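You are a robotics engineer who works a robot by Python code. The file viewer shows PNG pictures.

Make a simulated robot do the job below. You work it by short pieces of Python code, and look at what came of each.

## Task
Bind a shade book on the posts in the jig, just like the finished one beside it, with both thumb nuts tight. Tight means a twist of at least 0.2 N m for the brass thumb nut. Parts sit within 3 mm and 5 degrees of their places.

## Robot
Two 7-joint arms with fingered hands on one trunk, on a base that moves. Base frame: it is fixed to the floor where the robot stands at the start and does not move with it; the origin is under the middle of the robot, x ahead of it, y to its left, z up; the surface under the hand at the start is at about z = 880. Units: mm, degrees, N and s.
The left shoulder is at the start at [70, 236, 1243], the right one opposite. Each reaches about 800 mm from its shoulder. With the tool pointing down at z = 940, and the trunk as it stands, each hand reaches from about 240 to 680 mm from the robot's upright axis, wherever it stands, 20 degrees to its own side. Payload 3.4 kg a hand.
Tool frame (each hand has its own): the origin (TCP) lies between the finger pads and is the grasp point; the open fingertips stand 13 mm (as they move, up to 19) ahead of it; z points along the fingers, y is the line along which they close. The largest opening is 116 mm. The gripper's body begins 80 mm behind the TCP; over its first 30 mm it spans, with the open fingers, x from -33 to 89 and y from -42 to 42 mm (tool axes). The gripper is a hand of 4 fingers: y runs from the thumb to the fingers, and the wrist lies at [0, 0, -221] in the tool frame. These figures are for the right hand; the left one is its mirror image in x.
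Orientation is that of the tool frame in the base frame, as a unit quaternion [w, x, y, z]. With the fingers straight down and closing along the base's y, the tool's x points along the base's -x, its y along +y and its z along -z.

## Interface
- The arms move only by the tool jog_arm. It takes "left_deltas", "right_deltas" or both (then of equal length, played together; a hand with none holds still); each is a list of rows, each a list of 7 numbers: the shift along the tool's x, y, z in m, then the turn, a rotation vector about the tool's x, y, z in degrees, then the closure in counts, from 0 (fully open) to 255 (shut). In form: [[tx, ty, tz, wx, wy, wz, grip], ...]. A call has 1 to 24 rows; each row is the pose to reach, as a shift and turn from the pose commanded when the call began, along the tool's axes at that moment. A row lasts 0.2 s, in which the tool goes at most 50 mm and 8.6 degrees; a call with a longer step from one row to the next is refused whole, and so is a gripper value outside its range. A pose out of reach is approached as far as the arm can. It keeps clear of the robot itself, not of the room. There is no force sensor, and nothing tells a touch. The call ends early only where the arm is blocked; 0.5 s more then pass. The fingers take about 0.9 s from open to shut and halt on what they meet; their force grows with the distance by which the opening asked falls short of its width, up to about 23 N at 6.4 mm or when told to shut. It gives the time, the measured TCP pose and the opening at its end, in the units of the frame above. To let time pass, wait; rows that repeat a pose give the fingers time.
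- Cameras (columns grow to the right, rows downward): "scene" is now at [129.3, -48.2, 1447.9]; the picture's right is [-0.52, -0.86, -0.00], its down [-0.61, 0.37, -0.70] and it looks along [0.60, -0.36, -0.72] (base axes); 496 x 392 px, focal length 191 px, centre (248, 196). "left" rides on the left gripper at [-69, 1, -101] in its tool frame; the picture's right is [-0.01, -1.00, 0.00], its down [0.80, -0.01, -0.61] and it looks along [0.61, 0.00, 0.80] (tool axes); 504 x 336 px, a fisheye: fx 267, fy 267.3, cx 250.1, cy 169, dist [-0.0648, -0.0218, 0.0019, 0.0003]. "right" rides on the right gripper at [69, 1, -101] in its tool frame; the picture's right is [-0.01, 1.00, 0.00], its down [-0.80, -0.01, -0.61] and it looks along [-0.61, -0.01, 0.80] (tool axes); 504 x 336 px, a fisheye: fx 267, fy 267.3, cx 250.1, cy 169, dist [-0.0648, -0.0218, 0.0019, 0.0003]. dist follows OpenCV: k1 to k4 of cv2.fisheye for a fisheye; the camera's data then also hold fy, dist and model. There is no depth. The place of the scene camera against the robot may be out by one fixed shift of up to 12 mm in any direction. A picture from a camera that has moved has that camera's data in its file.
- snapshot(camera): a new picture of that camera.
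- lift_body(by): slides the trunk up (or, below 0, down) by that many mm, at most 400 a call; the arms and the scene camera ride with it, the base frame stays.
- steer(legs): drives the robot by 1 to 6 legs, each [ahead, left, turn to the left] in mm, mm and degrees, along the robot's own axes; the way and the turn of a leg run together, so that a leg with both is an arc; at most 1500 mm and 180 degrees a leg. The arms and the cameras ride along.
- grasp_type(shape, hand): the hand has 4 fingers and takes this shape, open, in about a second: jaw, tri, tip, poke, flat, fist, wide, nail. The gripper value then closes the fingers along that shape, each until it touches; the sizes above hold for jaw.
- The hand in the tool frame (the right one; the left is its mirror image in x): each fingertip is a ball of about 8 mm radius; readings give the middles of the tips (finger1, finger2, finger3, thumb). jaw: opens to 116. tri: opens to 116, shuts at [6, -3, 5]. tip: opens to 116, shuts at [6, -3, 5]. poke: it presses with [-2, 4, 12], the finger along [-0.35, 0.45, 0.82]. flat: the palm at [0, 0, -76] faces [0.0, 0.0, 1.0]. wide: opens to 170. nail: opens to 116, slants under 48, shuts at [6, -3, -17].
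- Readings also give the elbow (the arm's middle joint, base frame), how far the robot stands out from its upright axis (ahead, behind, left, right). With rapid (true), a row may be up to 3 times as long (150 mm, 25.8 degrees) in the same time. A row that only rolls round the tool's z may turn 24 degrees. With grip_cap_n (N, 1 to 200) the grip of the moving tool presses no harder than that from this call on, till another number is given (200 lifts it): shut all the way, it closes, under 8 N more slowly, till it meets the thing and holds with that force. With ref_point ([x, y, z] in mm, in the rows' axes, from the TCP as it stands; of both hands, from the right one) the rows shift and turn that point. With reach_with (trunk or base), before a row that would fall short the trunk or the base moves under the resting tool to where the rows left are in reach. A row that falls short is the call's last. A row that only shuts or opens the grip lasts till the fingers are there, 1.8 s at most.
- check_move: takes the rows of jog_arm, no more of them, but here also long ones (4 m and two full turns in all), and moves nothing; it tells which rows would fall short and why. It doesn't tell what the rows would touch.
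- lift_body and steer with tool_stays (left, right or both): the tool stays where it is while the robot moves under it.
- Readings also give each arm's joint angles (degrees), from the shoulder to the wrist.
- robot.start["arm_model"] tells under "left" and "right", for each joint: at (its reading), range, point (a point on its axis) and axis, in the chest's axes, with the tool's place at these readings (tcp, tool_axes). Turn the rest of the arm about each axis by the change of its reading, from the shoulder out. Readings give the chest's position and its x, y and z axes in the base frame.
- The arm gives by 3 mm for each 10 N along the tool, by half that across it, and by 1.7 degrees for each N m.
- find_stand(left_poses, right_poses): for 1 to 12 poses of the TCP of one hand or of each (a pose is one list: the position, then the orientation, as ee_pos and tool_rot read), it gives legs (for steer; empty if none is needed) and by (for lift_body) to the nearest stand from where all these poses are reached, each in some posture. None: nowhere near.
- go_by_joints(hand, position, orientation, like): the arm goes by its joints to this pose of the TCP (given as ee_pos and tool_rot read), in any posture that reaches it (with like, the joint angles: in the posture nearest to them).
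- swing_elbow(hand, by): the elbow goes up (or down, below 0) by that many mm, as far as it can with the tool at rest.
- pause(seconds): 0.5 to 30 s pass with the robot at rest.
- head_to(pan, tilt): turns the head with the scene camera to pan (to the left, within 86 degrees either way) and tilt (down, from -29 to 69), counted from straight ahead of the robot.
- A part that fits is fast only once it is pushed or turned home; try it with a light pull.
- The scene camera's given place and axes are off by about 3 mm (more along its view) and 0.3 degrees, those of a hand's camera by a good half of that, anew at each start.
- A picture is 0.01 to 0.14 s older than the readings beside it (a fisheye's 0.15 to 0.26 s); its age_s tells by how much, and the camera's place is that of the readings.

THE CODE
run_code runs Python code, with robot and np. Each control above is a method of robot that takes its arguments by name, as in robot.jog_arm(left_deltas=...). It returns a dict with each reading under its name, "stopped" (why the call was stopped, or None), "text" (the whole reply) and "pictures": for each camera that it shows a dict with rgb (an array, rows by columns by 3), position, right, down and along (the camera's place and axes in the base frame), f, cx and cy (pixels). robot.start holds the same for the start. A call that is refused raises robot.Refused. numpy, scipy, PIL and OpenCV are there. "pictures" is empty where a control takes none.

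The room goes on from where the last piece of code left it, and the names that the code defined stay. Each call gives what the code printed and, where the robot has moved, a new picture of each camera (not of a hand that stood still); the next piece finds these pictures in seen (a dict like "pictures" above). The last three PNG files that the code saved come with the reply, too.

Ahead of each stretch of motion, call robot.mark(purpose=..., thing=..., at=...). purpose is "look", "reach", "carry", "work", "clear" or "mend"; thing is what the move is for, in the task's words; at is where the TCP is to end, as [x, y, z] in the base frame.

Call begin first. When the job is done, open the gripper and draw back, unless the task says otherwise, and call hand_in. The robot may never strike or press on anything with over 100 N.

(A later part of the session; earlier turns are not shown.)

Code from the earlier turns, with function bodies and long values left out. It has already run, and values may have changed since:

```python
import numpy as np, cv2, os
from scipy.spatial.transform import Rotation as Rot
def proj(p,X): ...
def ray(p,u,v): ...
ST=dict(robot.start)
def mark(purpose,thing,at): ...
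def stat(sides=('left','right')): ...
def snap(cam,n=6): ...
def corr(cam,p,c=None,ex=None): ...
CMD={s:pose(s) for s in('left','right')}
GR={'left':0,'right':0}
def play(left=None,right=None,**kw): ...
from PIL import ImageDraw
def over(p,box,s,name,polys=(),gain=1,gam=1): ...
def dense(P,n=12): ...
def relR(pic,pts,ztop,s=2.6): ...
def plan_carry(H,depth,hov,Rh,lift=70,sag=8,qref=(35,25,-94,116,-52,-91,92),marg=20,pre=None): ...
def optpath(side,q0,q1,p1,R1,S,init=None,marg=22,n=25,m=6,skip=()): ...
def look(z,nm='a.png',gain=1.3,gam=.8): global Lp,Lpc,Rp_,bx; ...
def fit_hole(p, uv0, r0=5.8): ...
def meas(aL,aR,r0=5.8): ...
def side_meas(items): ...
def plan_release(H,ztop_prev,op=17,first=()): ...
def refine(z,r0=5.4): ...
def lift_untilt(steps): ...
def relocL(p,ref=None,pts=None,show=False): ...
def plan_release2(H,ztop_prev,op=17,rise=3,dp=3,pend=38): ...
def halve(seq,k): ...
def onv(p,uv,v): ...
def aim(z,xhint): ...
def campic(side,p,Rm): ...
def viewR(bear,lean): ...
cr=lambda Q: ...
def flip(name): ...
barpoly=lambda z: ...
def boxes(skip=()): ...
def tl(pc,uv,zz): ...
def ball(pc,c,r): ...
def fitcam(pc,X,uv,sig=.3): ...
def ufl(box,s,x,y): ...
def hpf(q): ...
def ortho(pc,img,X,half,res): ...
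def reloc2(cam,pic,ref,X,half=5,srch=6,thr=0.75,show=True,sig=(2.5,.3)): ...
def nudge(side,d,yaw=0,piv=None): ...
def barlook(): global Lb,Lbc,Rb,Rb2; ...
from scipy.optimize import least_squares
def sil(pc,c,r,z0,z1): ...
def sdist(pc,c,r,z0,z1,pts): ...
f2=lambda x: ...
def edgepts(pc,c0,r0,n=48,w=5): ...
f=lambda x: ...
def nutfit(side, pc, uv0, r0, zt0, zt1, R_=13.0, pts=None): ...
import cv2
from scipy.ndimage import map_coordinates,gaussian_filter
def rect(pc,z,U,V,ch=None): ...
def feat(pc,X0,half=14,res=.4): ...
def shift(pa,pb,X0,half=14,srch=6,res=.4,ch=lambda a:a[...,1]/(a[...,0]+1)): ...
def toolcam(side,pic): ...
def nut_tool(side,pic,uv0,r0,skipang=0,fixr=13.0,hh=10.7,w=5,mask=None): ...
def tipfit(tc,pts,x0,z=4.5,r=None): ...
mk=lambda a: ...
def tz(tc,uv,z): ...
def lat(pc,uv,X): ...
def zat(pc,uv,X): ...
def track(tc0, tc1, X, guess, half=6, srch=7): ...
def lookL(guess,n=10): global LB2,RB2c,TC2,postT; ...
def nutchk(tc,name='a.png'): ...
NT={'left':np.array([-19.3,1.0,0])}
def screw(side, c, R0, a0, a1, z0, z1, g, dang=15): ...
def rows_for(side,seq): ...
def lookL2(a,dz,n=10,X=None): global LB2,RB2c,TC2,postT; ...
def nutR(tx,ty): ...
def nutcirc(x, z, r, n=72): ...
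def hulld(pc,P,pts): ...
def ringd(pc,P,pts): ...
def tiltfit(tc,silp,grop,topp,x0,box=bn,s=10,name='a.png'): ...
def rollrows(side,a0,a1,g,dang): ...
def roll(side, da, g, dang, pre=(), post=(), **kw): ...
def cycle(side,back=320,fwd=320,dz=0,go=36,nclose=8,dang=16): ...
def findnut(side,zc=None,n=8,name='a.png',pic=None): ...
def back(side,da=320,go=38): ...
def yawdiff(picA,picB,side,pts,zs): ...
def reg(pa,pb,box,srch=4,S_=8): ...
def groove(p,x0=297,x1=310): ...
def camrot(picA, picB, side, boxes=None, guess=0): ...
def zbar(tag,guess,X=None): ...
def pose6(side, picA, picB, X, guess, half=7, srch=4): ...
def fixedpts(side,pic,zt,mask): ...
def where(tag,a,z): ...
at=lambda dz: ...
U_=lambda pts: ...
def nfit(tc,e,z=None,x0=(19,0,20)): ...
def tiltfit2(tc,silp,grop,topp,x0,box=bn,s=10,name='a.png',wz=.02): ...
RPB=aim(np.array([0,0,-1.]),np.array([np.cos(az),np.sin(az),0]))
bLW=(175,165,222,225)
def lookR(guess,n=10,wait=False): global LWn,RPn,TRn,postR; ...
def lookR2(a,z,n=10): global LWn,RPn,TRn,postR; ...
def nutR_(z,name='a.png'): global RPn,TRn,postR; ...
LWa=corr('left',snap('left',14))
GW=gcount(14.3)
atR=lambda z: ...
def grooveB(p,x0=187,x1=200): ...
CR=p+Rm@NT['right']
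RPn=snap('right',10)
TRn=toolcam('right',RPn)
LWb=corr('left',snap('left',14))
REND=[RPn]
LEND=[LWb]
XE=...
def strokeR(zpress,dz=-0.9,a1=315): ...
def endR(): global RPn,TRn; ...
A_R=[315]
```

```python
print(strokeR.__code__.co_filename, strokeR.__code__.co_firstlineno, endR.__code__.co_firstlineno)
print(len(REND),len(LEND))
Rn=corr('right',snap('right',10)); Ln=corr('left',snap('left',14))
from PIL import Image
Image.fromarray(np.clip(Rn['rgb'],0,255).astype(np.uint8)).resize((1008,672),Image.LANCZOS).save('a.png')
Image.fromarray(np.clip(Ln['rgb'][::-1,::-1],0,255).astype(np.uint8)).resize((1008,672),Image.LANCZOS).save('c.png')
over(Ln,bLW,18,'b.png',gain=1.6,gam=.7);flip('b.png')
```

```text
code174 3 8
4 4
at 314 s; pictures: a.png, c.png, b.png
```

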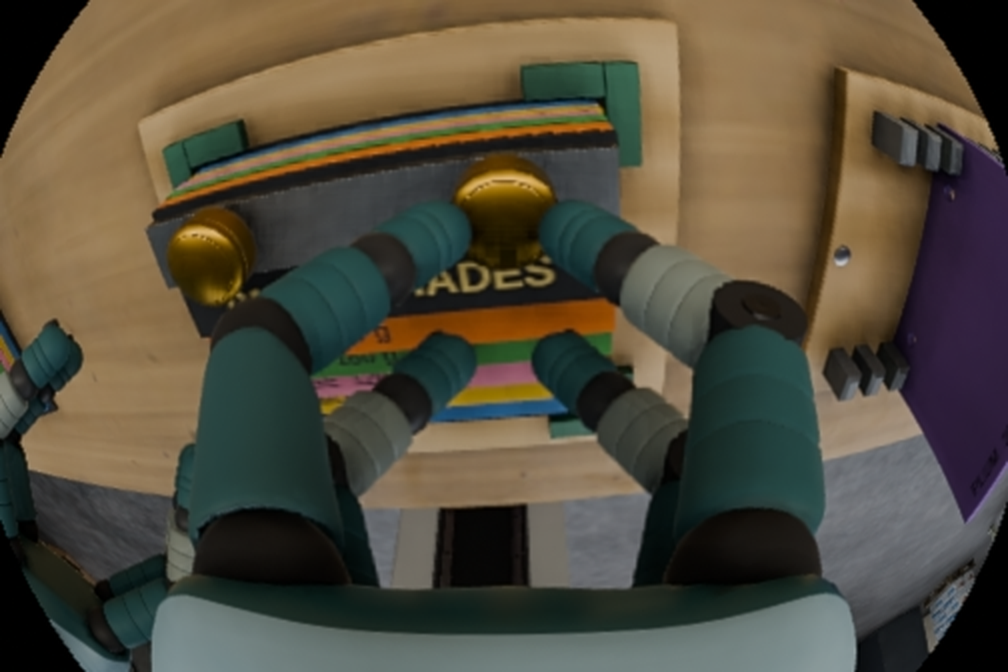

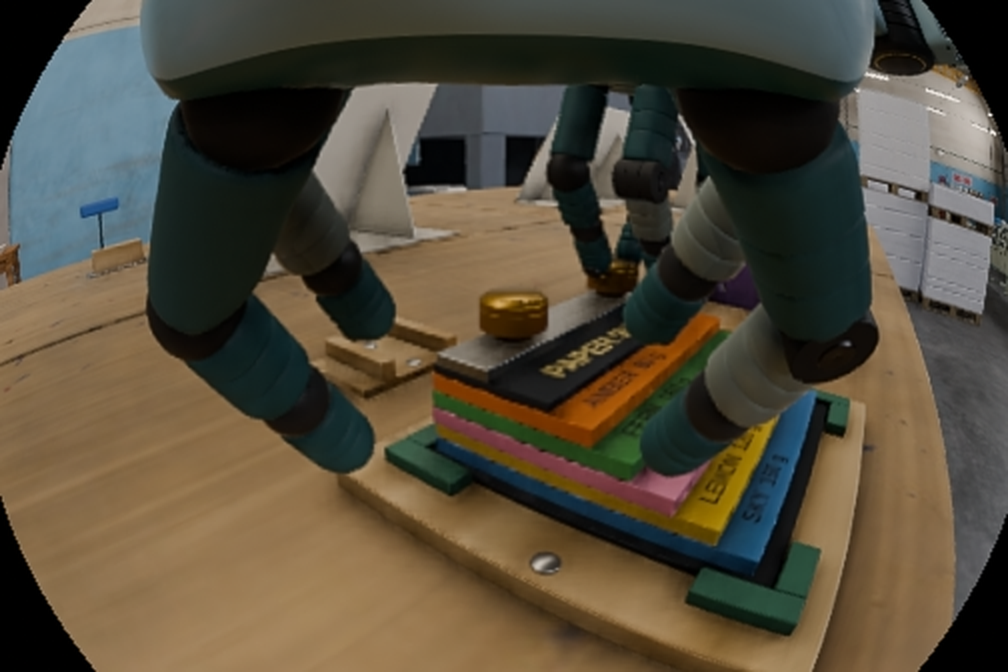

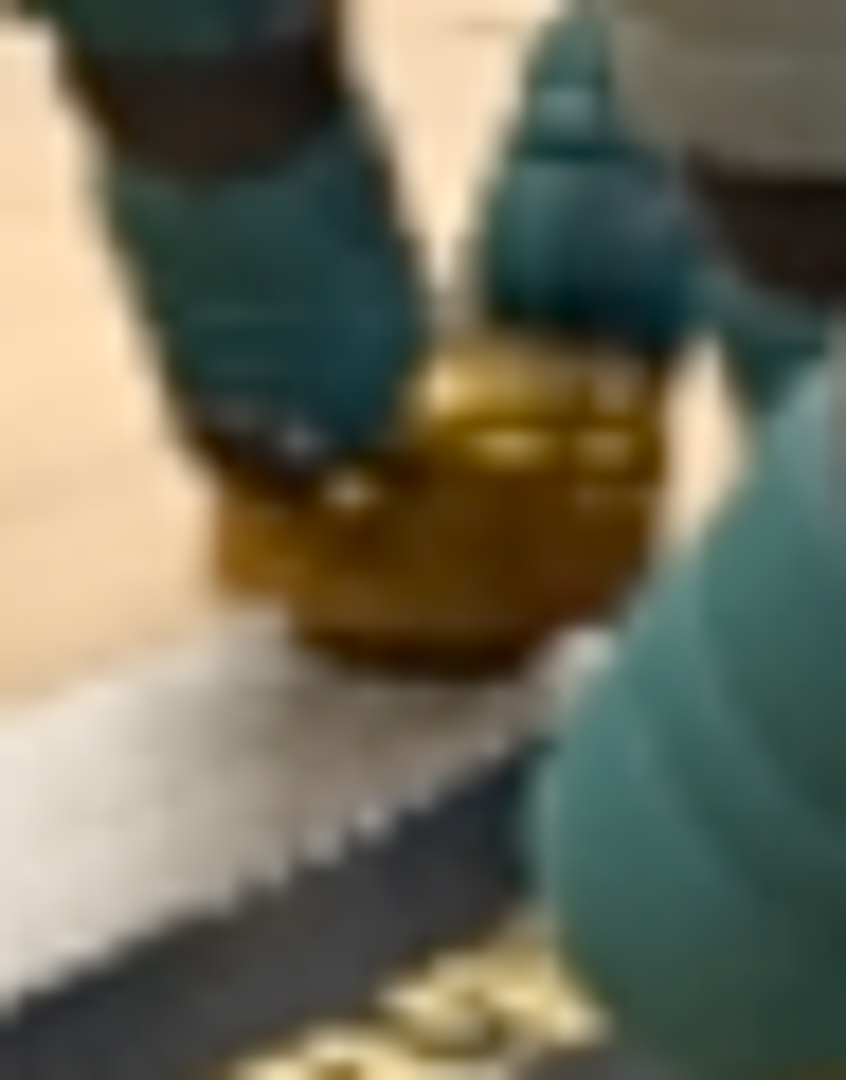

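```python
mark('work','brass thumb nut on the right post',CMD['right'][0])
strokeR(CMD['right'][0][2],dz=-0.7,a1=315)
endR()
```

```text
right err [ 0.2 -0.7  2.7] [-0.25 -0.07 -0.03] open 13.8
right err [-1.2  0.2  1.8] [ 0.16 -0.32  0.16] open 13.1
  n 6 of 10 scene move [-0.48 -0.34 -2.3  -0.24 -0.11 -0.01] mad 0.05
[35 28 22 19 13 12 18 35 59 56 35 32 25 18 16 26 24 15 14 15 16 19 30 29 26 36] (np.float64(-1.0), np.float64(-0.0), 0.97)
at 323 s; pictures: scene, a.png, b.png
```

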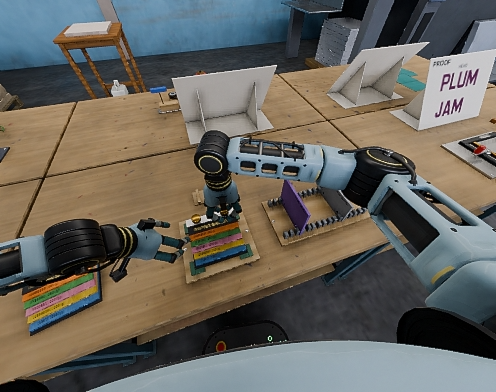

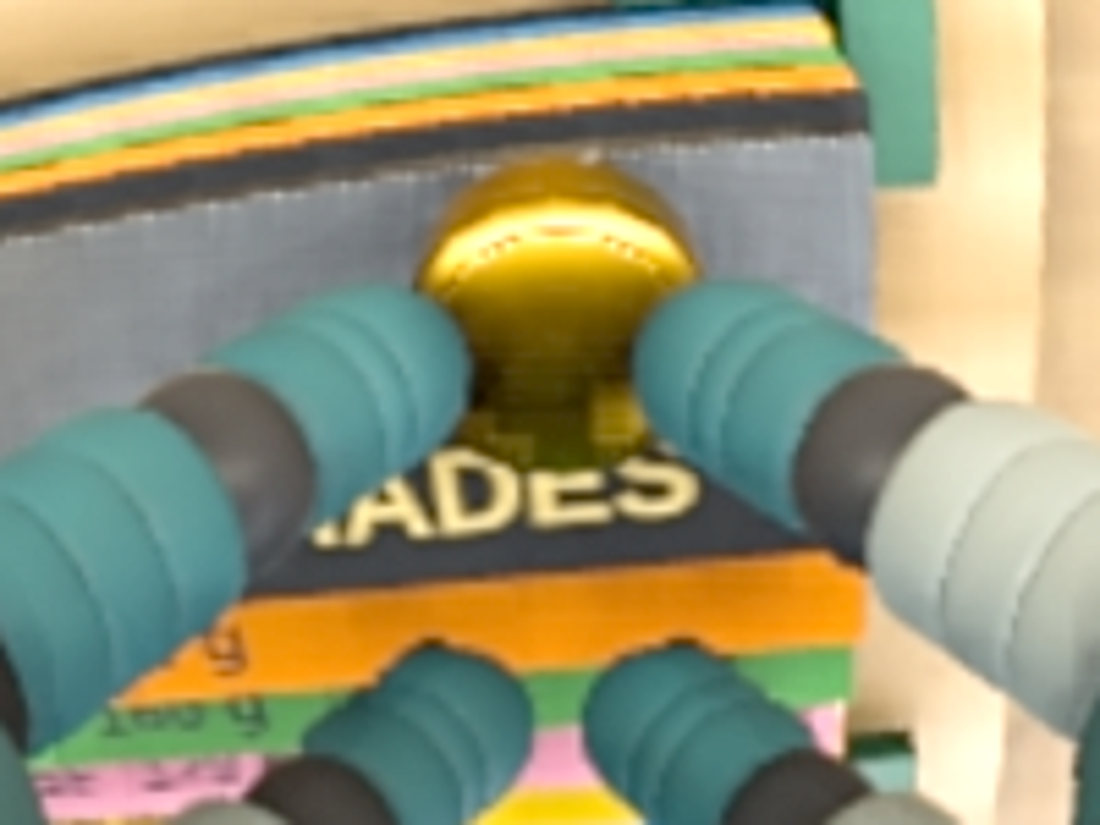

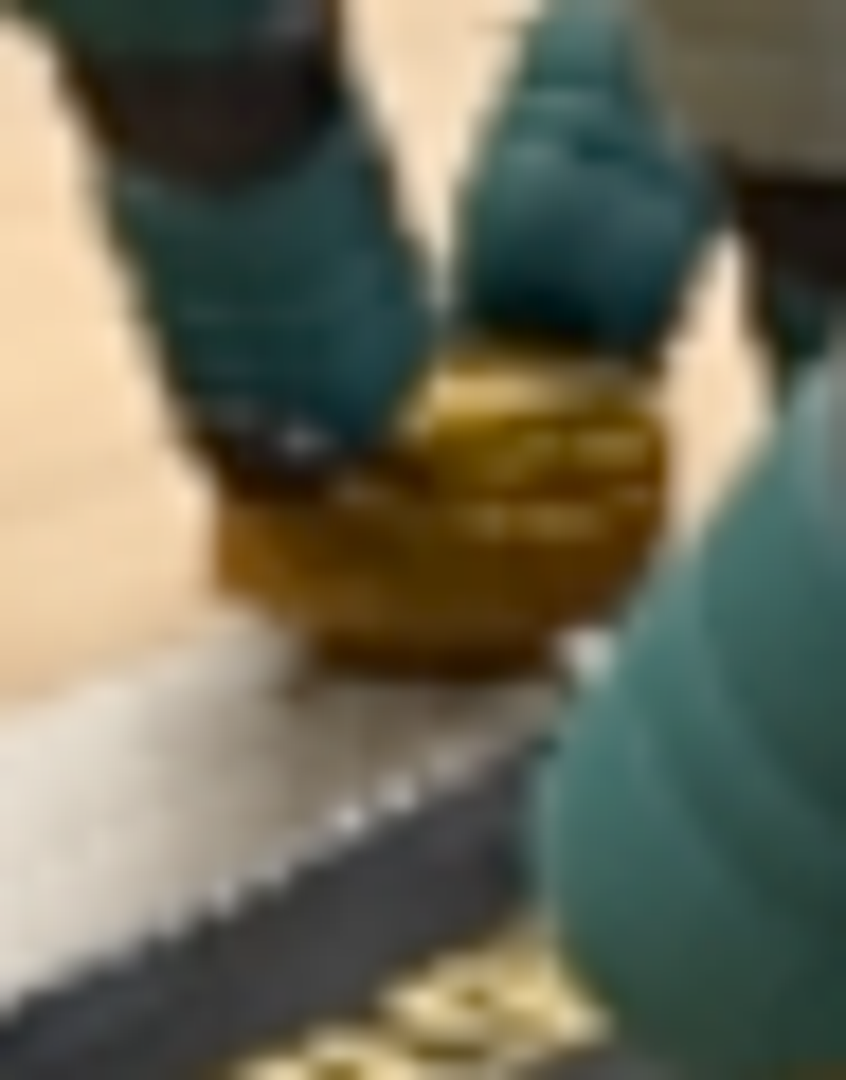

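```python
for i in range(1,len(REND)):
    print(i,end=' ');pose6('right',REND[i-1],REND[i],XE,[0,0,-.8,0,0,0])
for i in range(1,len(REND)):
    print(i,end=' ');pose6('right',REND[0],REND[i],XE,[0,0,-.7*i,0,0,0])
ims=[over(L,bLW,8,None,gain=1.9,gam=.7).rotate(180) for L in LEND]
W=Image.new('RGB',(sum(i.width for i in ims),ims[0].height))
x=0
for i in ims: W.paste(i,(x,0));x+=i.width
W.save('a.png');print(W.size,bLW)
for L in LEND: print(grooveB(L))
```

```text
1   n 10 of 10 scene move [-0.38 -0.64 -0.11 -0.11 -0.08  0.04] mad 0.05
2   n 9 of 10 scene move [-0.03  0.1  -0.68 -0.03 -0.26  0.  ] mad 0.05
3   n 10 of 10 scene move [ 0.28  0.63 -0.65  0.12  0.08 -0.07] mad 0.05
4   n 10 of 10 scene move [-0.56 -0.23 -0.18  0.12  0.04  0.17] mad 0.04
1   n 10 of 10 scene move [-0.36 -0.63 -0.09 -0.1  -0.12  0.04] mad 0.05
2   n 10 of 10 scene move [-0.38 -0.62 -0.99 -0.25 -0.23  0.02] mad 0.09
3   n 7 of 10 scene move [ 0.01 -0.14 -2.12 -0.37 -0.06 -0.13] mad 0.06
4   n 6 of 10 scene move [-0.47 -0.33 -2.28 -0.22 -0.13 -0.01] mad 0.04
(1880, 480) (175, 165, 222, 225)
[29 27 25 25 37 58 63 34 30 26 15 16 18 17 16 16 15 14 17 33 46 47 49 53 57 62]
[26 21 18 17 25 46 66 70 47 39 47 23 20 23 18 17 17 17 17 20 29 42 40 44 50 50]
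[36 32 26 16 14 20 38 66 57 41 28 20 16 20 31 20 15 14 14 15 21 33 36 41 45 48]
[45 39 32 24 21 23 31 48 58 47 28 39 27 14 17 16 14 14 14 14 15 19 30 34 35 46]
[35 28 22 19 13 12 18 35 59 56 35 32 25 18 16 26 24 15 14 15 16 19 30 29 26 36]
at 323 s; pictures: a.png
```

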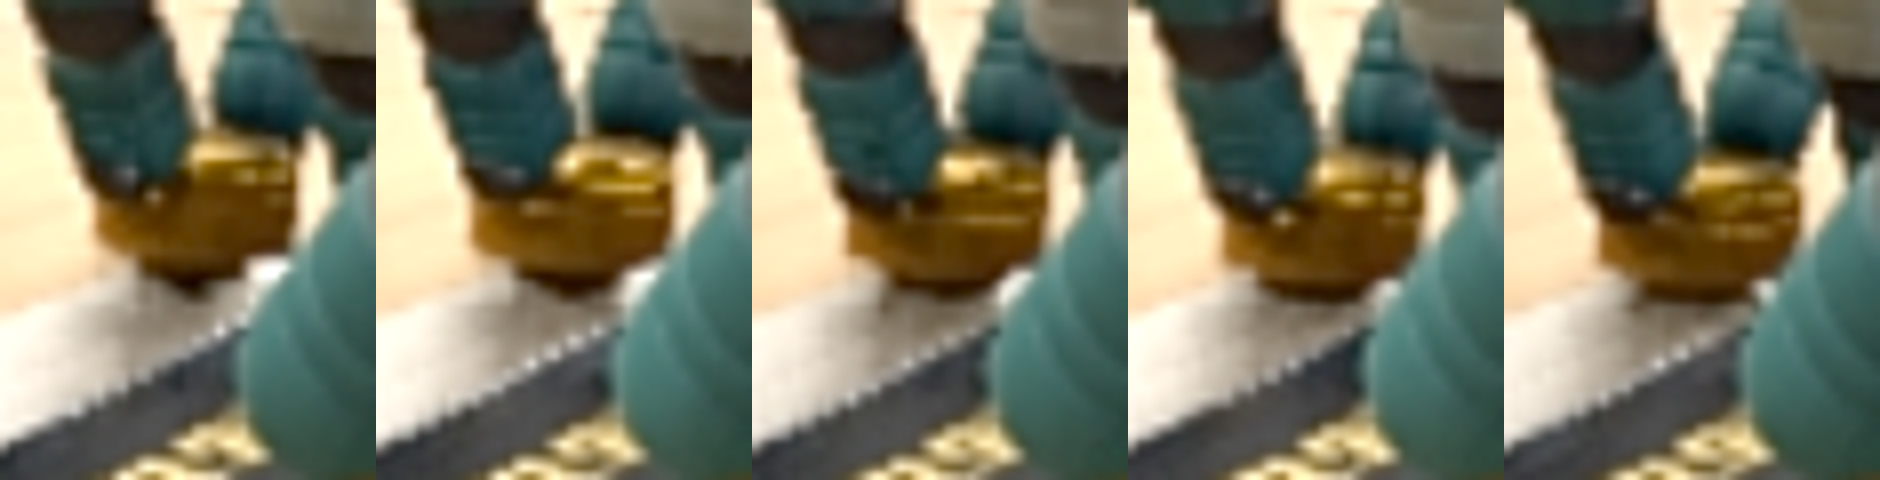

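```python
zs=CMD['right'][0][2];print(zs)
def firmR(zl,zp,a0,a1,lift=True):
    p,Rm=CMD['right']
    seq=screw('right',CR,RPB,A_R[0],a0,zl,zl,GW,20)
    up=[(np.r_[p[:2],z],Rm,GW) for z in np.linspace(p[2],zl,4)[1:]] if lift else []
    dn=[(np.r_[seq[-1][0][:2],z],seq[-1][1],GW) for z in np.linspace(zl,zp,7)[1:]]
    play(right=up+seq+[seq[-1]]+dn+[dn[-1]],rapid=True)
    A_R[0]=a0
mark('work','brass thumb nut on the right post',np.r_[CMD['right'][0][:2],zs-12])
firmR(zs+11,zs-12,155,315)
RF0=snap('right',10);over(toolcam('right',RF0),(150,50,350,200),5.5,'a.png',gain=1.7,gam=.7,polys=[(np.array([[19+13*np.cos(t),13*np.sin(t),12] for t in np.linspace(0,2*np.pi,40)]),'red')])
L=corr('left',snap('left',14));over(L,bLW,18,'b.png',gain=1.6,gam=.7);flip('b.png');print(grooveB(L));stat(['right'])
```

```text
963.1643659654659
right err [-1.  -0.7 11.8] [0.48 0.56 0.24] open 14.3
[78 74 70 66 65 48 34 40 68 60 30 34 35 29 26 40 34 20 20 20 20 22 31 31 31 42]
t 327.9 stand [ 190.1 -100.8   -9.8 1249.2]
right [ 659.3 -170.3  963. ] x [-0.91  0.42  0.01] z [-0.01  0.01 -1.  ] open 14.3 q [80.5, 11.6, -89.4, 79.9, 81.9, -87.0, -6.6] elbow [ 480. -419. 1208.]
at 328 s; pictures: scene, right, a.png, b.png
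```

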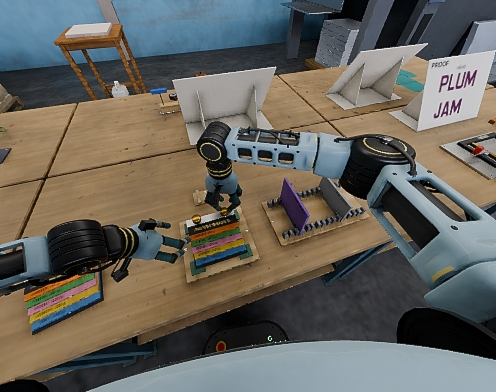

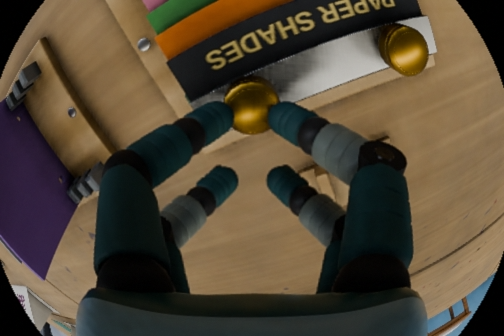

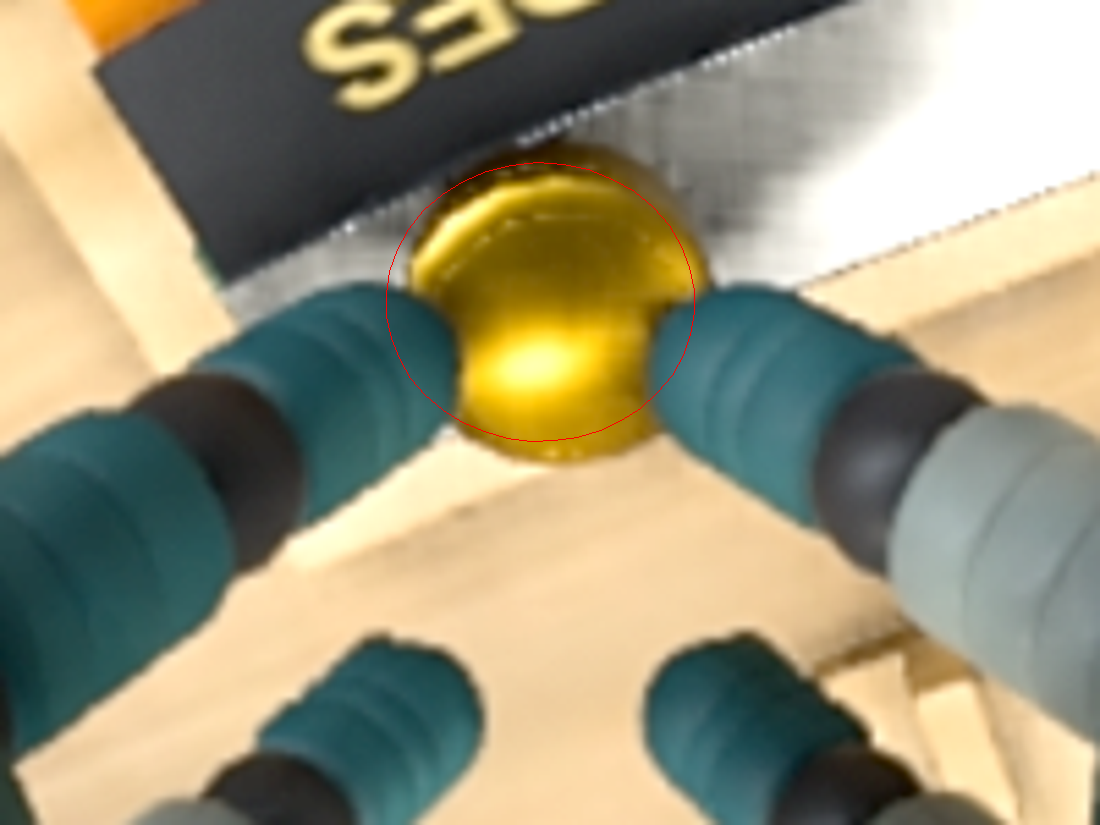

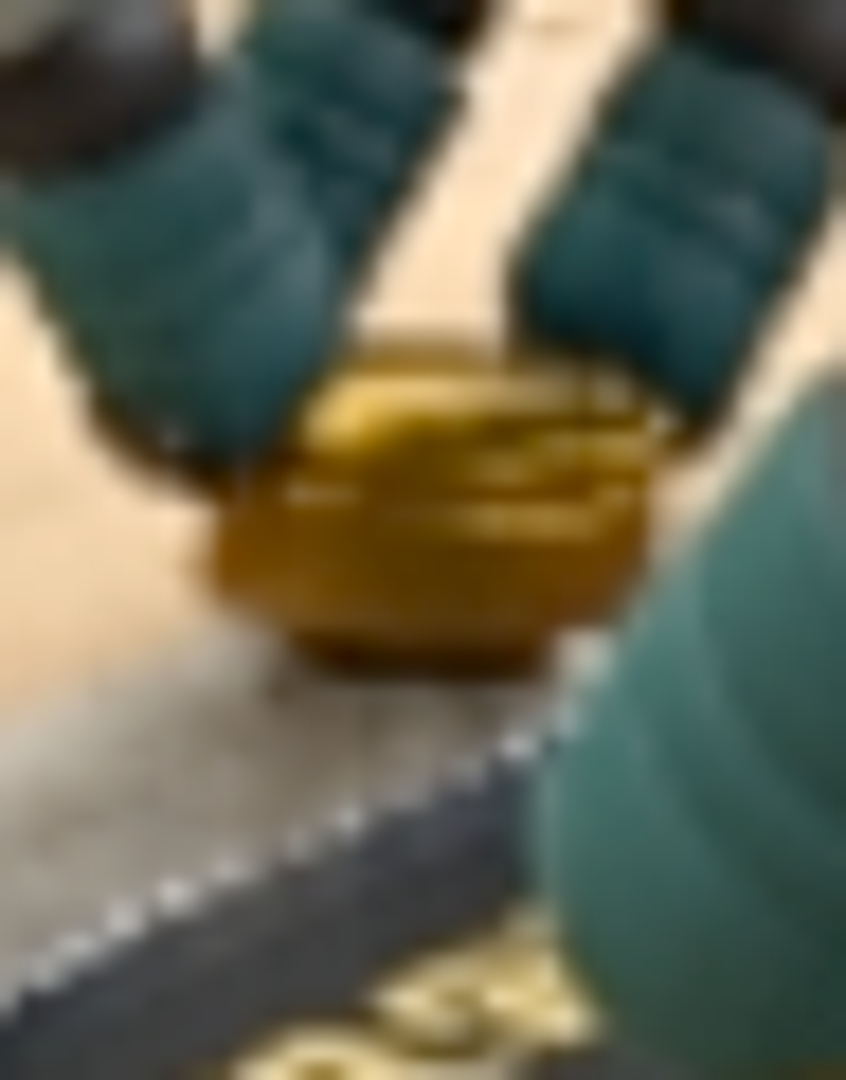

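```python
zp=CMD['right'][0][2]
def twistR(a1,dang=8,hold=3,dz=0):
    z=CMD['right'][0][2]
    seq=screw('right',CR,RPB,A_R[0],a1,z,z+dz,GW,dang);r=play(right=seq+[seq[-1]]*hold);A_R[0]=a1
def lookR():
    global RFn,LFn
    RFn=snap('right',10);over(toolcam('right',RFn),(150,50,350,200),5.5,'a.png',gain=1.7,gam=.7,polys=[(np.array([[19+13*np.cos(t),13*np.sin(t),12] for t in np.linspace(0,2*np.pi,40)]),'red')])
    LFn=corr('left',snap('left',14));over(LFn,bLW,18,'b.png',gain=1.6,gam=.7);flip('b.png');print(grooveB(LFn),reg(LWa,LFn,(196,147,232,170)));stat(['right'])
twistR(235,hold=2);lookR();RF1=RFn
```

```text
right err [-2.2 -1.1 12.9] [ 1.02 -0.76  0.56] open 14.5
[83 85 88 93 92 82 67 51 50 52 50 29 28 28 20 22 26 28 22 22 24 25 28 33 39 39] (np.float64(-4.0), np.float64(1.25), 0.94)
t 330.3 stand [ 190.  -100.7   -9.8 1247.4]
right [ 635.9 -181.   964.1] x [0.25 0.97 0.02] z [ 0.01  0.02 -1.  ] open 14.5 q [77.5, 16.9, -86.6, 89.8, 77.9, -88.6, 77.2] elbow [ 471. -442. 1191.]
at 330 s; pictures: scene, right, a.png, b.png
```

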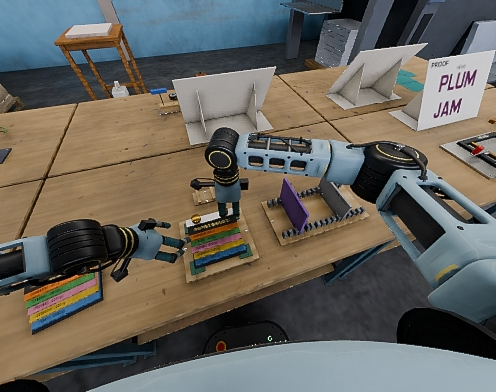

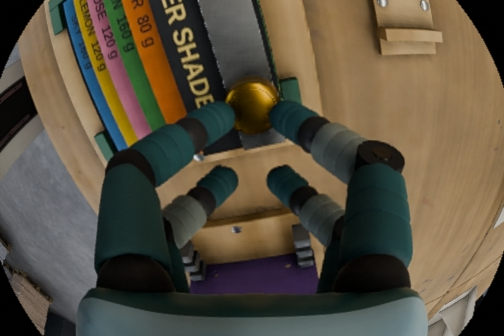

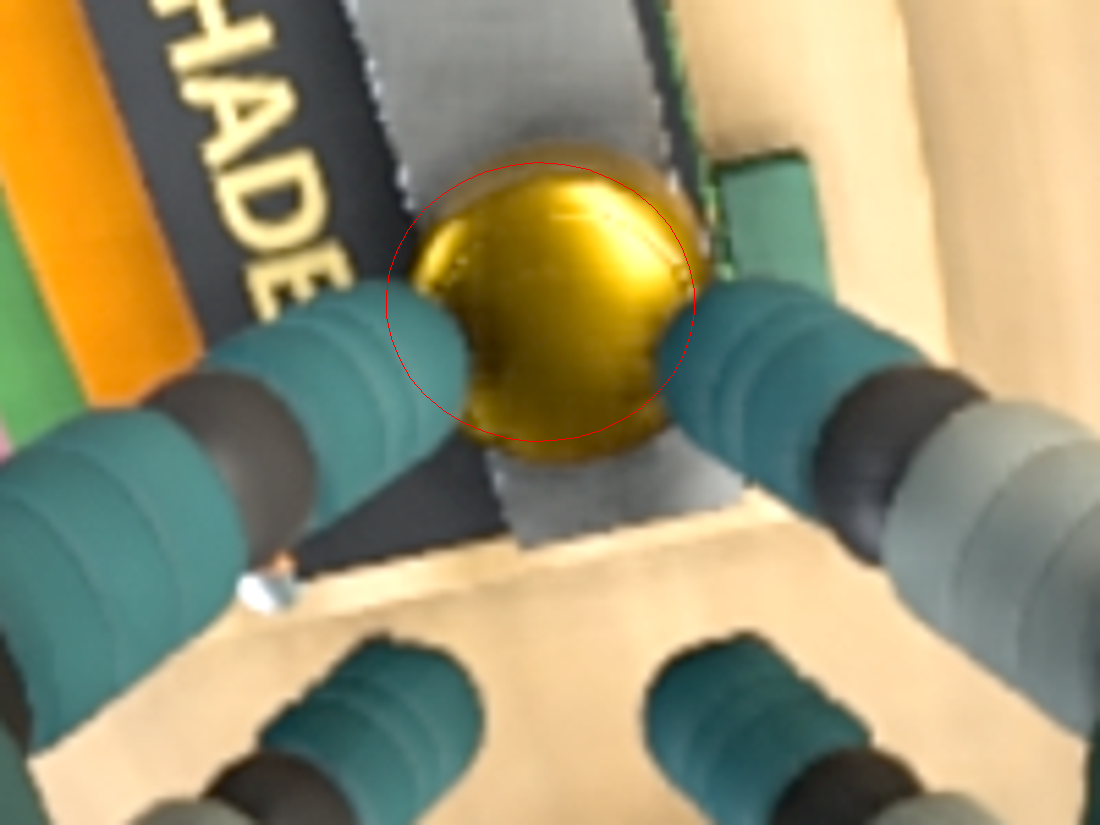

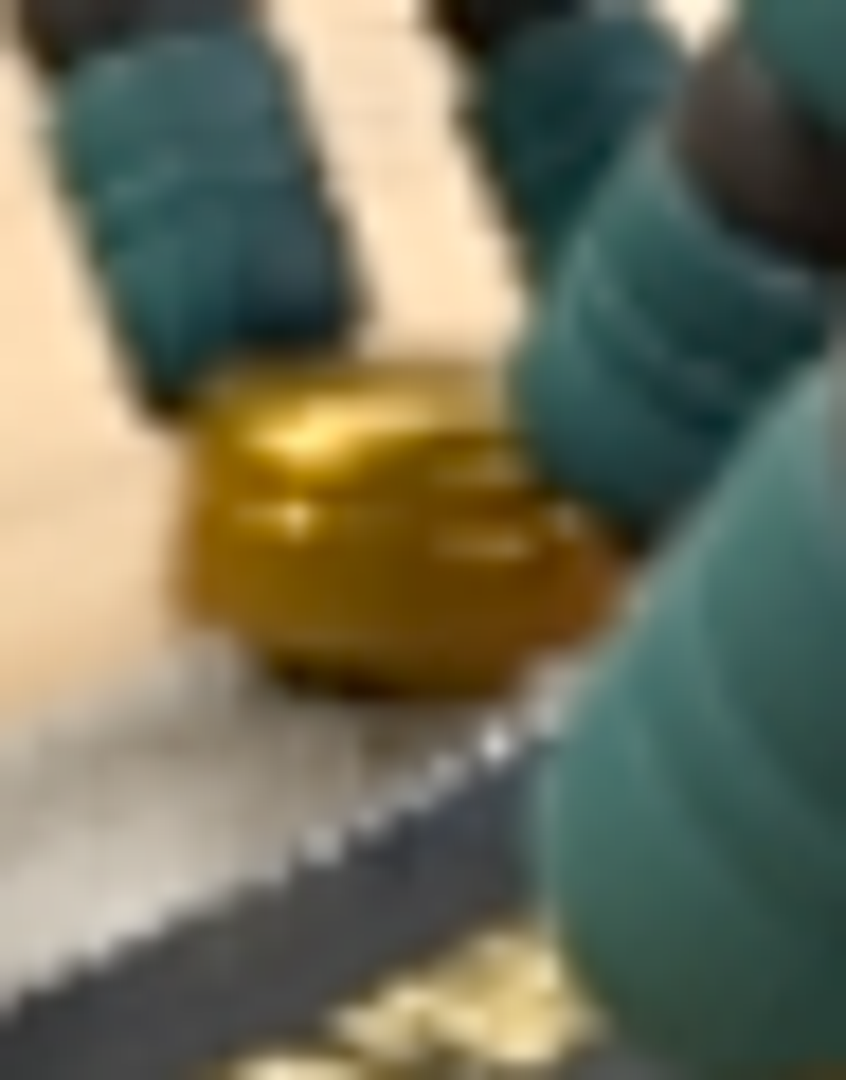

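```python
twistR(315,hold=4);lookR();RF2=RFn
for i in (1,2,3,4): pose6('right',REND[i],RF2,XE,[0,0,-2.5,0,0,0])
```

```text
right err [ 1.7 -0.6  1.3] [-0.19 -0.26  0.38] open 14.9
[ 85  81  78  78  70  68  66  67 116 135 119  64  30  15  10  16  15  10  10  10  11  13  15  16  17  24] (np.float64(0.5), np.float64(-0.0), 0.96)
t 333.6 stand [ 190.2 -100.8   -9.8 1247.5]
right [ 625.8 -160.5  952.5] x [ 1.   -0.08  0.01] z [ 0.01 -0.   -1.  ] open 14.9 q [72.5, 13.6, -82.8, 90.5, 72.5, -92.7, 160.2] elbow [ 472. -422. 1168.]
Traceback (most recent call last):
  File "code182", line 2, in <module>
    for i in (1,2,3,4): pose6('right',REND[i],RF2,XE,[0,0,-2.5,0,0,0])
                        ~~~~~^^^^^^^^^^^^^^^^^^^^^^^^^^^^^^^^^^^^^^^^^
  File "code151", line 17, in pose6
    o=least_squares(lambda x:np.r_[(proj(tB,app(x,Ps))-uv).ravel(),x[3:5]*.3],x,loss='cauchy',f_scale=.15);x=o.x
  File "code151", line 17, in <lambda>
    o=least_squares(lambda x:np.r_[(proj(tB,app(x,Ps))-uv).ravel(),x[3:5]*.3],x,loss='cauchy',f_scale=.15);x=o.x
                                            ~~~^^^^^^
  File "code151", line 4, in <lambda>
    app=lambda x,P:Rot.from_rotvec(np.radians(x[3:])).apply(P-c)+c+x[:3];x=np.array(guess,float)
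                                                            ~^~
ValueError: operands could not be broadcast together with shapes (0,) (3,)
at 335 s; pictures: scene, right, left, a.png, b.png
```

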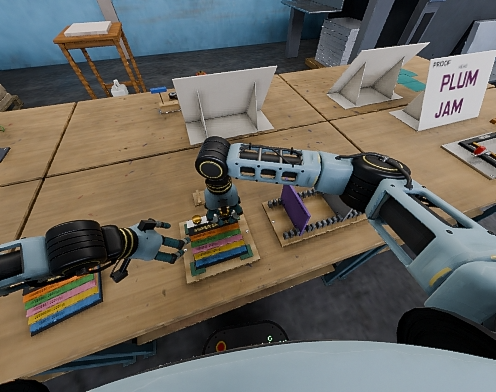

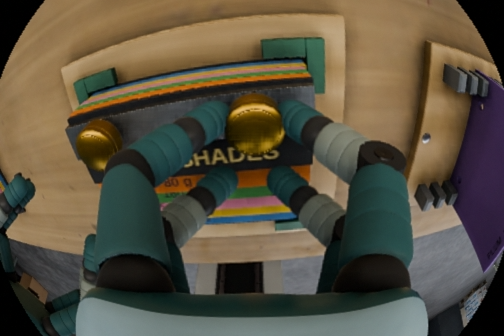

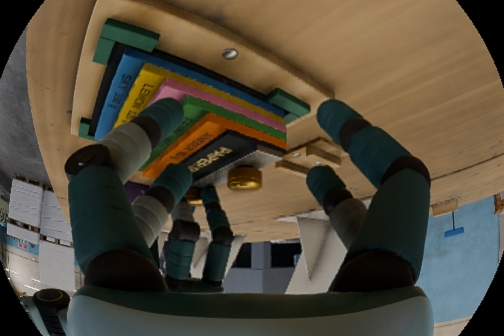

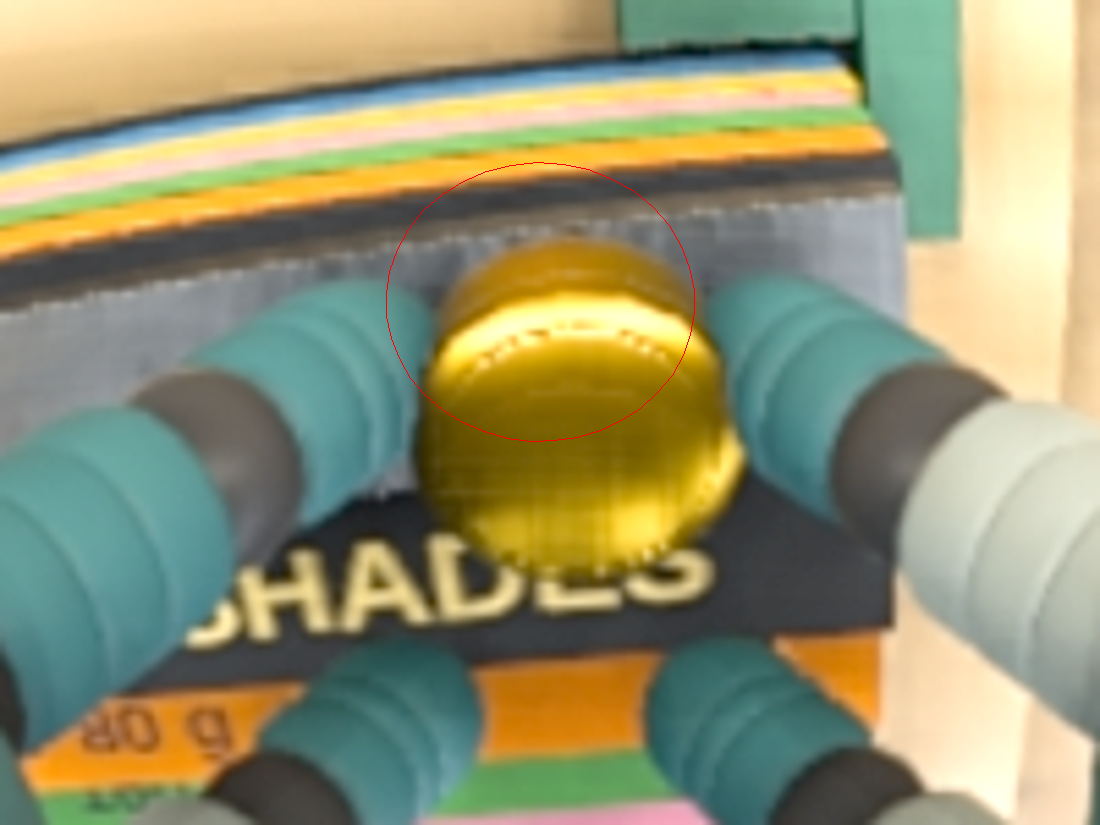

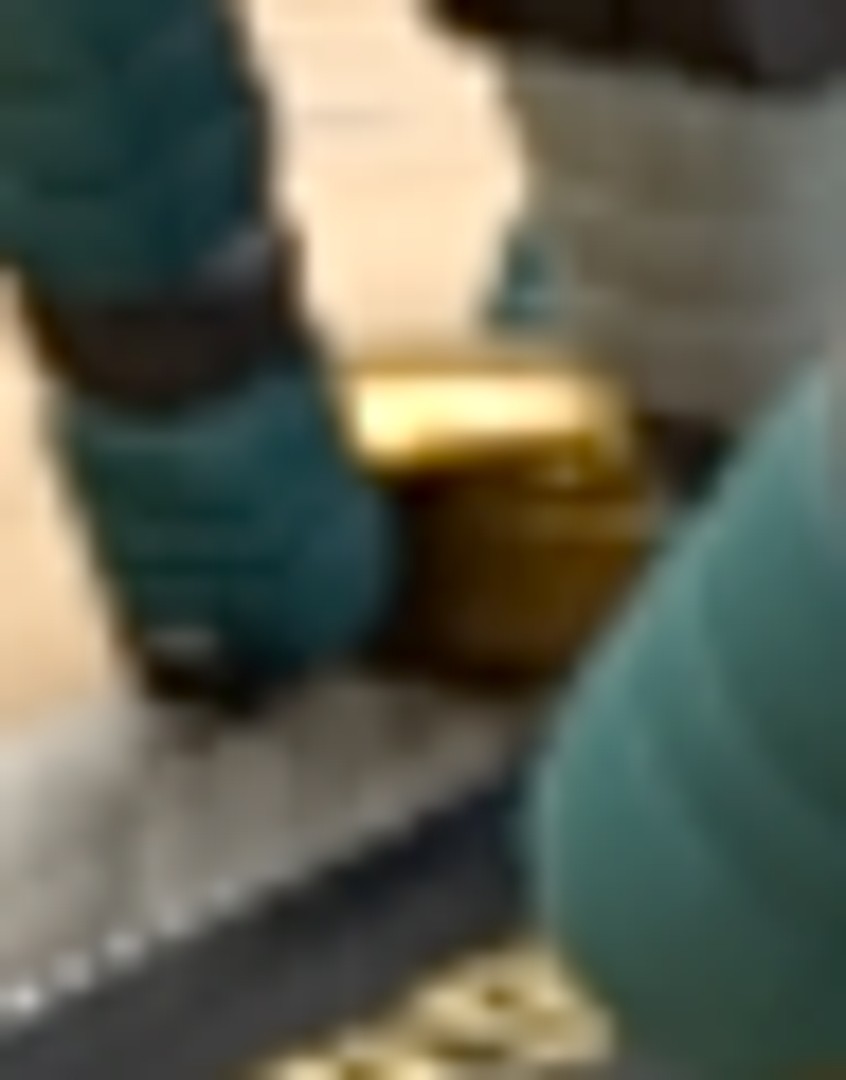

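```python
print(np.round(XE,1))
for i in (4,3,2):
    try: pose6('right',REND[i],RF2,XE,[-1.5,0,-13-(4-i)*.5,0,0,0],srch=6)
    except Exception as e: print(e)
print({k:v for k,v in ST.items() if k.startswith('right')})
```

```text
[[  -9.4   -9.7   31.5]
 [ -10.2   -1.6   31.5]
 [  -8.9    7.6   31.5]
 [  -8.3   13.9   31.5]
 [  30.3   29.5   27.5]
 [ -16.5   31.8   31.5]
 [ -48.9  -42.2   40.5]
 [ -47.   -55.3   40.5]
 [  16.8 -108.    27.5]
 [  34.7   29.5   31.5]]
  n 4 of 10 scene move [ -1.67  -0.38 -13.54  -0.94   0.01  -1.11] mad 0.03
  n 4 of 10 scene move [ -2.11  -0.73 -13.86  -0.99   0.15  -1.09] mad 0.03
  n 4 of 10 scene move [ -1.45  -0.33 -15.01  -1.21   0.1   -1.32] mad 0.03
{'right_ee_pos': [524.1, -377.8, 952.5], 'right_tool_rot': [0.002, 0.974, -0.225, 0.002], 'right_opening': 14.9, 'right_shape': 'jaw', 'right_fingertips': [[18.5, 17.4, 5.3], [-18.9, 14.7, 4.9], [-19.4, -14.8, 5.5], [18.3, -17.0, 5.1]], 'right_joint angles': [72.5, 13.6, -82.8, 90.5, 72.5, -92.7, 160.2], 'right_elbow': [285.0, -565.4, 1168.3], "right joints allow a turn about the tool's z of": [10.0, -330.0]}
at 335 s; pictures: none, as the robot has not moved
```

```python
def bundle(side,picA,picB,guess,mask,Xk=(),show=None):
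    # rigid move of the fixed scene in the tool frame; depths free (weak prior), except the known points Xk
    tA,tB=toolcam(side,picA),toolcam(side,picB);c=np.r_[NT[side][:2],0]
    g0=tA['rgb'].astype(np.float32).mean(2);g1=tB['rgb'].astype(np.float32).mean(2)
    app=lambda x,P:Rot.from_rotvec(np.radians(x[3:6])).apply(P-c)+c+x[:3]
    pa=cv2.goodFeaturesToTrack(np.clip(g0*1.5,0,255).astype(np.uint8),150,.01,6,mask=mask).reshape(-1,2)
    x=np.array(guess,float);o0=tA['position'];obs=[]
    for p in pa:
        d=ray(tA,*p);best=None
        if d[2]>.1: rr=[(z-o0[2])/d[2] for z in np.arange(ZB-2,ZB+65,4)]+[400,700,1200]
        else: rr=[300,500,800,1500,5000]
        h=5;a=np.arange(-h,h+1.);U,V=np.meshgrid(p[0]+a,p[1]+a)
        A=map_coordinates(g0,[V.ravel(),U.ravel()],order=1).reshape(U.shape).astype(np.float32)
        sr=3;a2=np.arange(-h-sr,h+sr+1.);U2,V2=np.meshgrid(p[0]+a2,p[1]+a2);D=np.array([ray(tA,u,v) for u,v in zip(U2.ravel(),V2.ravel())])
        for r in rr:
            Q=o0+D*(r*d[2]/D[:,2])[:,None] if d[2]>.25 else o0+D*r
            uv=proj(tB,app(x,Q));Bp=map_coordinates(g1,[uv[:,1],uv[:,0]],order=1).reshape(U2.shape).astype(np.float32)
            m=cv2.matchTemplate(Bp,A,cv2.TM_CCOEFF_NORMED);i,j=np.unravel_index(m.argmax(),m.shape)
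            if not(0<i<m.shape[0]-1 and 0<j<m.shape[1]-1): continue
            sc=m.max()-.004*np.hypot(i-sr,j-sr)
            if best is None or sc>best[0]:
                sub=lambda a,b,c_:.5*(a-c_)/(a-2*b+c_)
                dv,du=i+sub(*m[i-1:i+2,j])-sr,j+sub(*m[i,j-1:j+2])-sr;dd=ray(tA,p[0]+du,p[1]+dv)
                q=o0+dd*(r*d[2]/dd[2]) if d[2]>.25 else o0+dd*r
                best=(sc,r,proj(tB,app(x,q[None]))[0])
        if best and best[0]>.92: obs.append((p,d,best[1],best[2]))
    Ds=np.array([o[1] for o in obs]);r0=np.array([o[2] for o in obs]);uv=np.array([o[3] for o in obs]);n=len(obs)
    def f(y): return np.r_[(proj(tB,app(y,o0+Ds*(r0*np.exp(y[6:]))[:,None]))-uv).ravel(),y[6:]*.5,(y[2]-guess[2])*1.]
    o=least_squares(f,np.r_[x,np.zeros(n)],loss='cauchy',f_scale=.2);J=o.jac;cov=np.linalg.pinv(J.T@J)*.15**2
    print('  n',n,'move',o.x[:6].round(2),'sd',np.sqrt(np.diag(cov))[:6].round(2),'mad',np.median(np.abs(o.fun[:2*n])).round(2))
    if show:
        im=Image.fromarray(np.clip(tA['rgb']*1.4,0,255).astype(np.uint8)).resize((1008,672));dr=ImageDraw.Draw(im)
        for (p,_,r,_),e in zip(obs,np.linalg.norm(o.fun[:2*n].reshape(-1,2),axis=1)): dr.ellipse([p[0]*2-3,p[1]*2-3,p[0]*2+5,p[1]*2+5],outline='lime' if e<.3 else 'red')
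        im.save(show)
    return o.x[:6]
MK=np.zeros((336,504),np.uint8);cv2.circle(MK,(250,169),245,255,-1);MK[:8]=0;MK[-8:]=0
cv2.fillPoly(MK,[np.array([(60,336),(80,280),(88,160),(125,130),(200,92),(220,68),(290,68),(310,92),(375,130),(418,150),(420,275),(445,336)])],0)
cv2.rectangle(MK,(0,150),(55,336),0,-1);cv2.circle(MK,(105,128),30,0,-1)
ZB=25.2
for i in (4,3,2):
    ZB=[27.5,27.4,26.5,25.5,25.2][i];bundle('right',REND[i],RF2,[-1.7,-.4,11.6-ZB,0,0,0],MK,show='a.png')
ZB=26.5;bundle('right',REND[2],REND[3],[0,0,-.8,0,0,0],MK)
ZB=25.5;bundle('right',REND[3],REND[4],[0,0,-.3,0,0,0],MK)
```

```text
n 118 move [ -1.06  -0.37 -13.57  -0.21  -0.99   0.24] sd [0.03 0.06 0.15 0.07 0.03 0.01] mad 0.07
  n 133 move [ -2.25  -0.33 -13.31  -0.07  -0.34   0.29] sd [0.09 0.06 0.38 0.07 0.07 0.02] mad 0.05
  n 128 move [ -1.09  -0.2  -14.84  -0.36  -0.92   0.08] sd [0.05 0.05 0.16 0.08 0.06 0.02] mad 0.07
  n 135 move [ 0.42  0.41 -0.92  0.01  0.02 -0.14] sd [0.04 0.07 0.11 0.01 0.01 0.01] mad 0.18
  n 119 move [-0.16 -0.26 -0.47 -0.01 -0.06  0.  ] sd [0.02 0.04 0.06 0.01 0.01 0.01] mad 0.18
at 335 s; pictures: a.png
```

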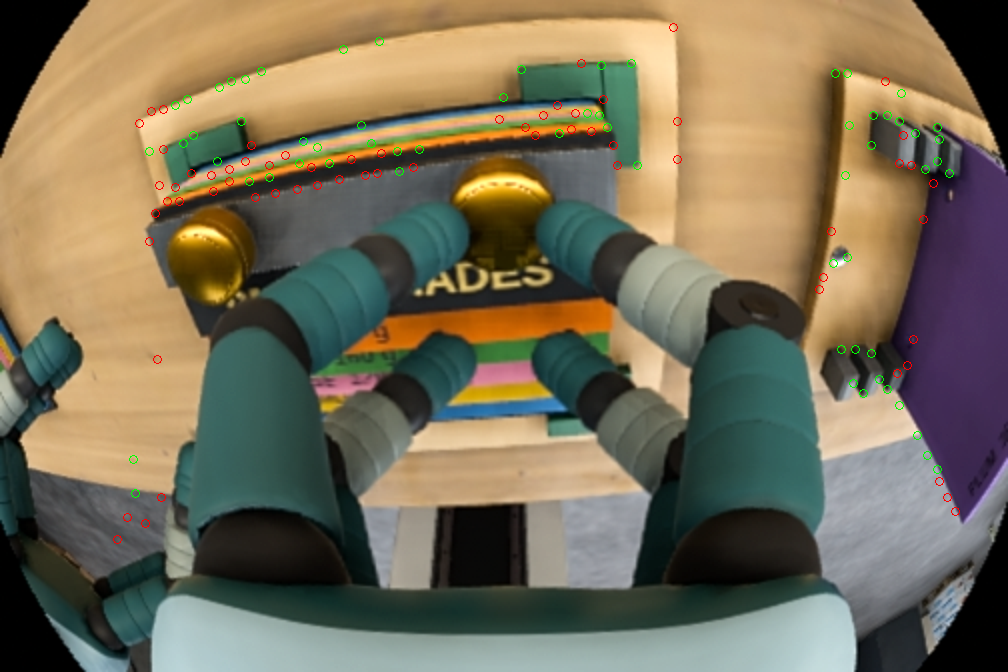

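```python
p,Rm=CMD['right'];mark('work','brass thumb nut on the right post (light pull)',p+[0,0,8])
play(right=[(p+[0,0,d],Rm,GW) for d in (4,8,8,8,8)])
lookR();RF3=RFn
ZB=11.6
MK2=MK.copy();cv2.circle(MK2,(100,145),32,0,-1);cv2.circle(MK2,(255,122),40,0,-1)
bundle('right',RF2,RF3,[0,0,1.5,0,0,0],MK2)
mb=np.zeros((336,504),np.uint8);mb[143:168,185:285]=255
XB2=fixedpts('right',RF2,11.6+4,mb);print(len(XB2))
print(ST['right_fingertips'])
```

```text
right err [ 0.4 -0.7 -1.9] [-0.24  0.08  0.38] open 15.0
[ 94  88  81  77  70  66  63  64 111 123 102  52  33  26  12  15  14  10  10  10  11  14  16  16  18  27] (np.float64(0.125), np.float64(0.125), 0.96)
t 336.9 stand [ 190.  -100.7   -9.8 1247.5]
right [ 624.5 -160.6  957.3] x [ 1.   -0.08 -0.  ] z [-0. -0. -1.] open 15.0 q [72.7, 13.5, -82.5, 90.6, 73.1, -93.5, 160.3] elbow [ 471. -428. 1171.]
  n 16 move [ 1.3  -0.56  1.63  0.14  0.44 -0.13] sd [0.13 0.17 0.21 0.03 0.03 0.02] mad 0.07
14
[[19.2, 16.3, 5.3], [-18.9, 14.7, 4.9], [-19.4, -14.8, 5.5], [18.3, -17.0, 5.1]]
at 337 s; pictures: scene, right, a.png, b.png
```

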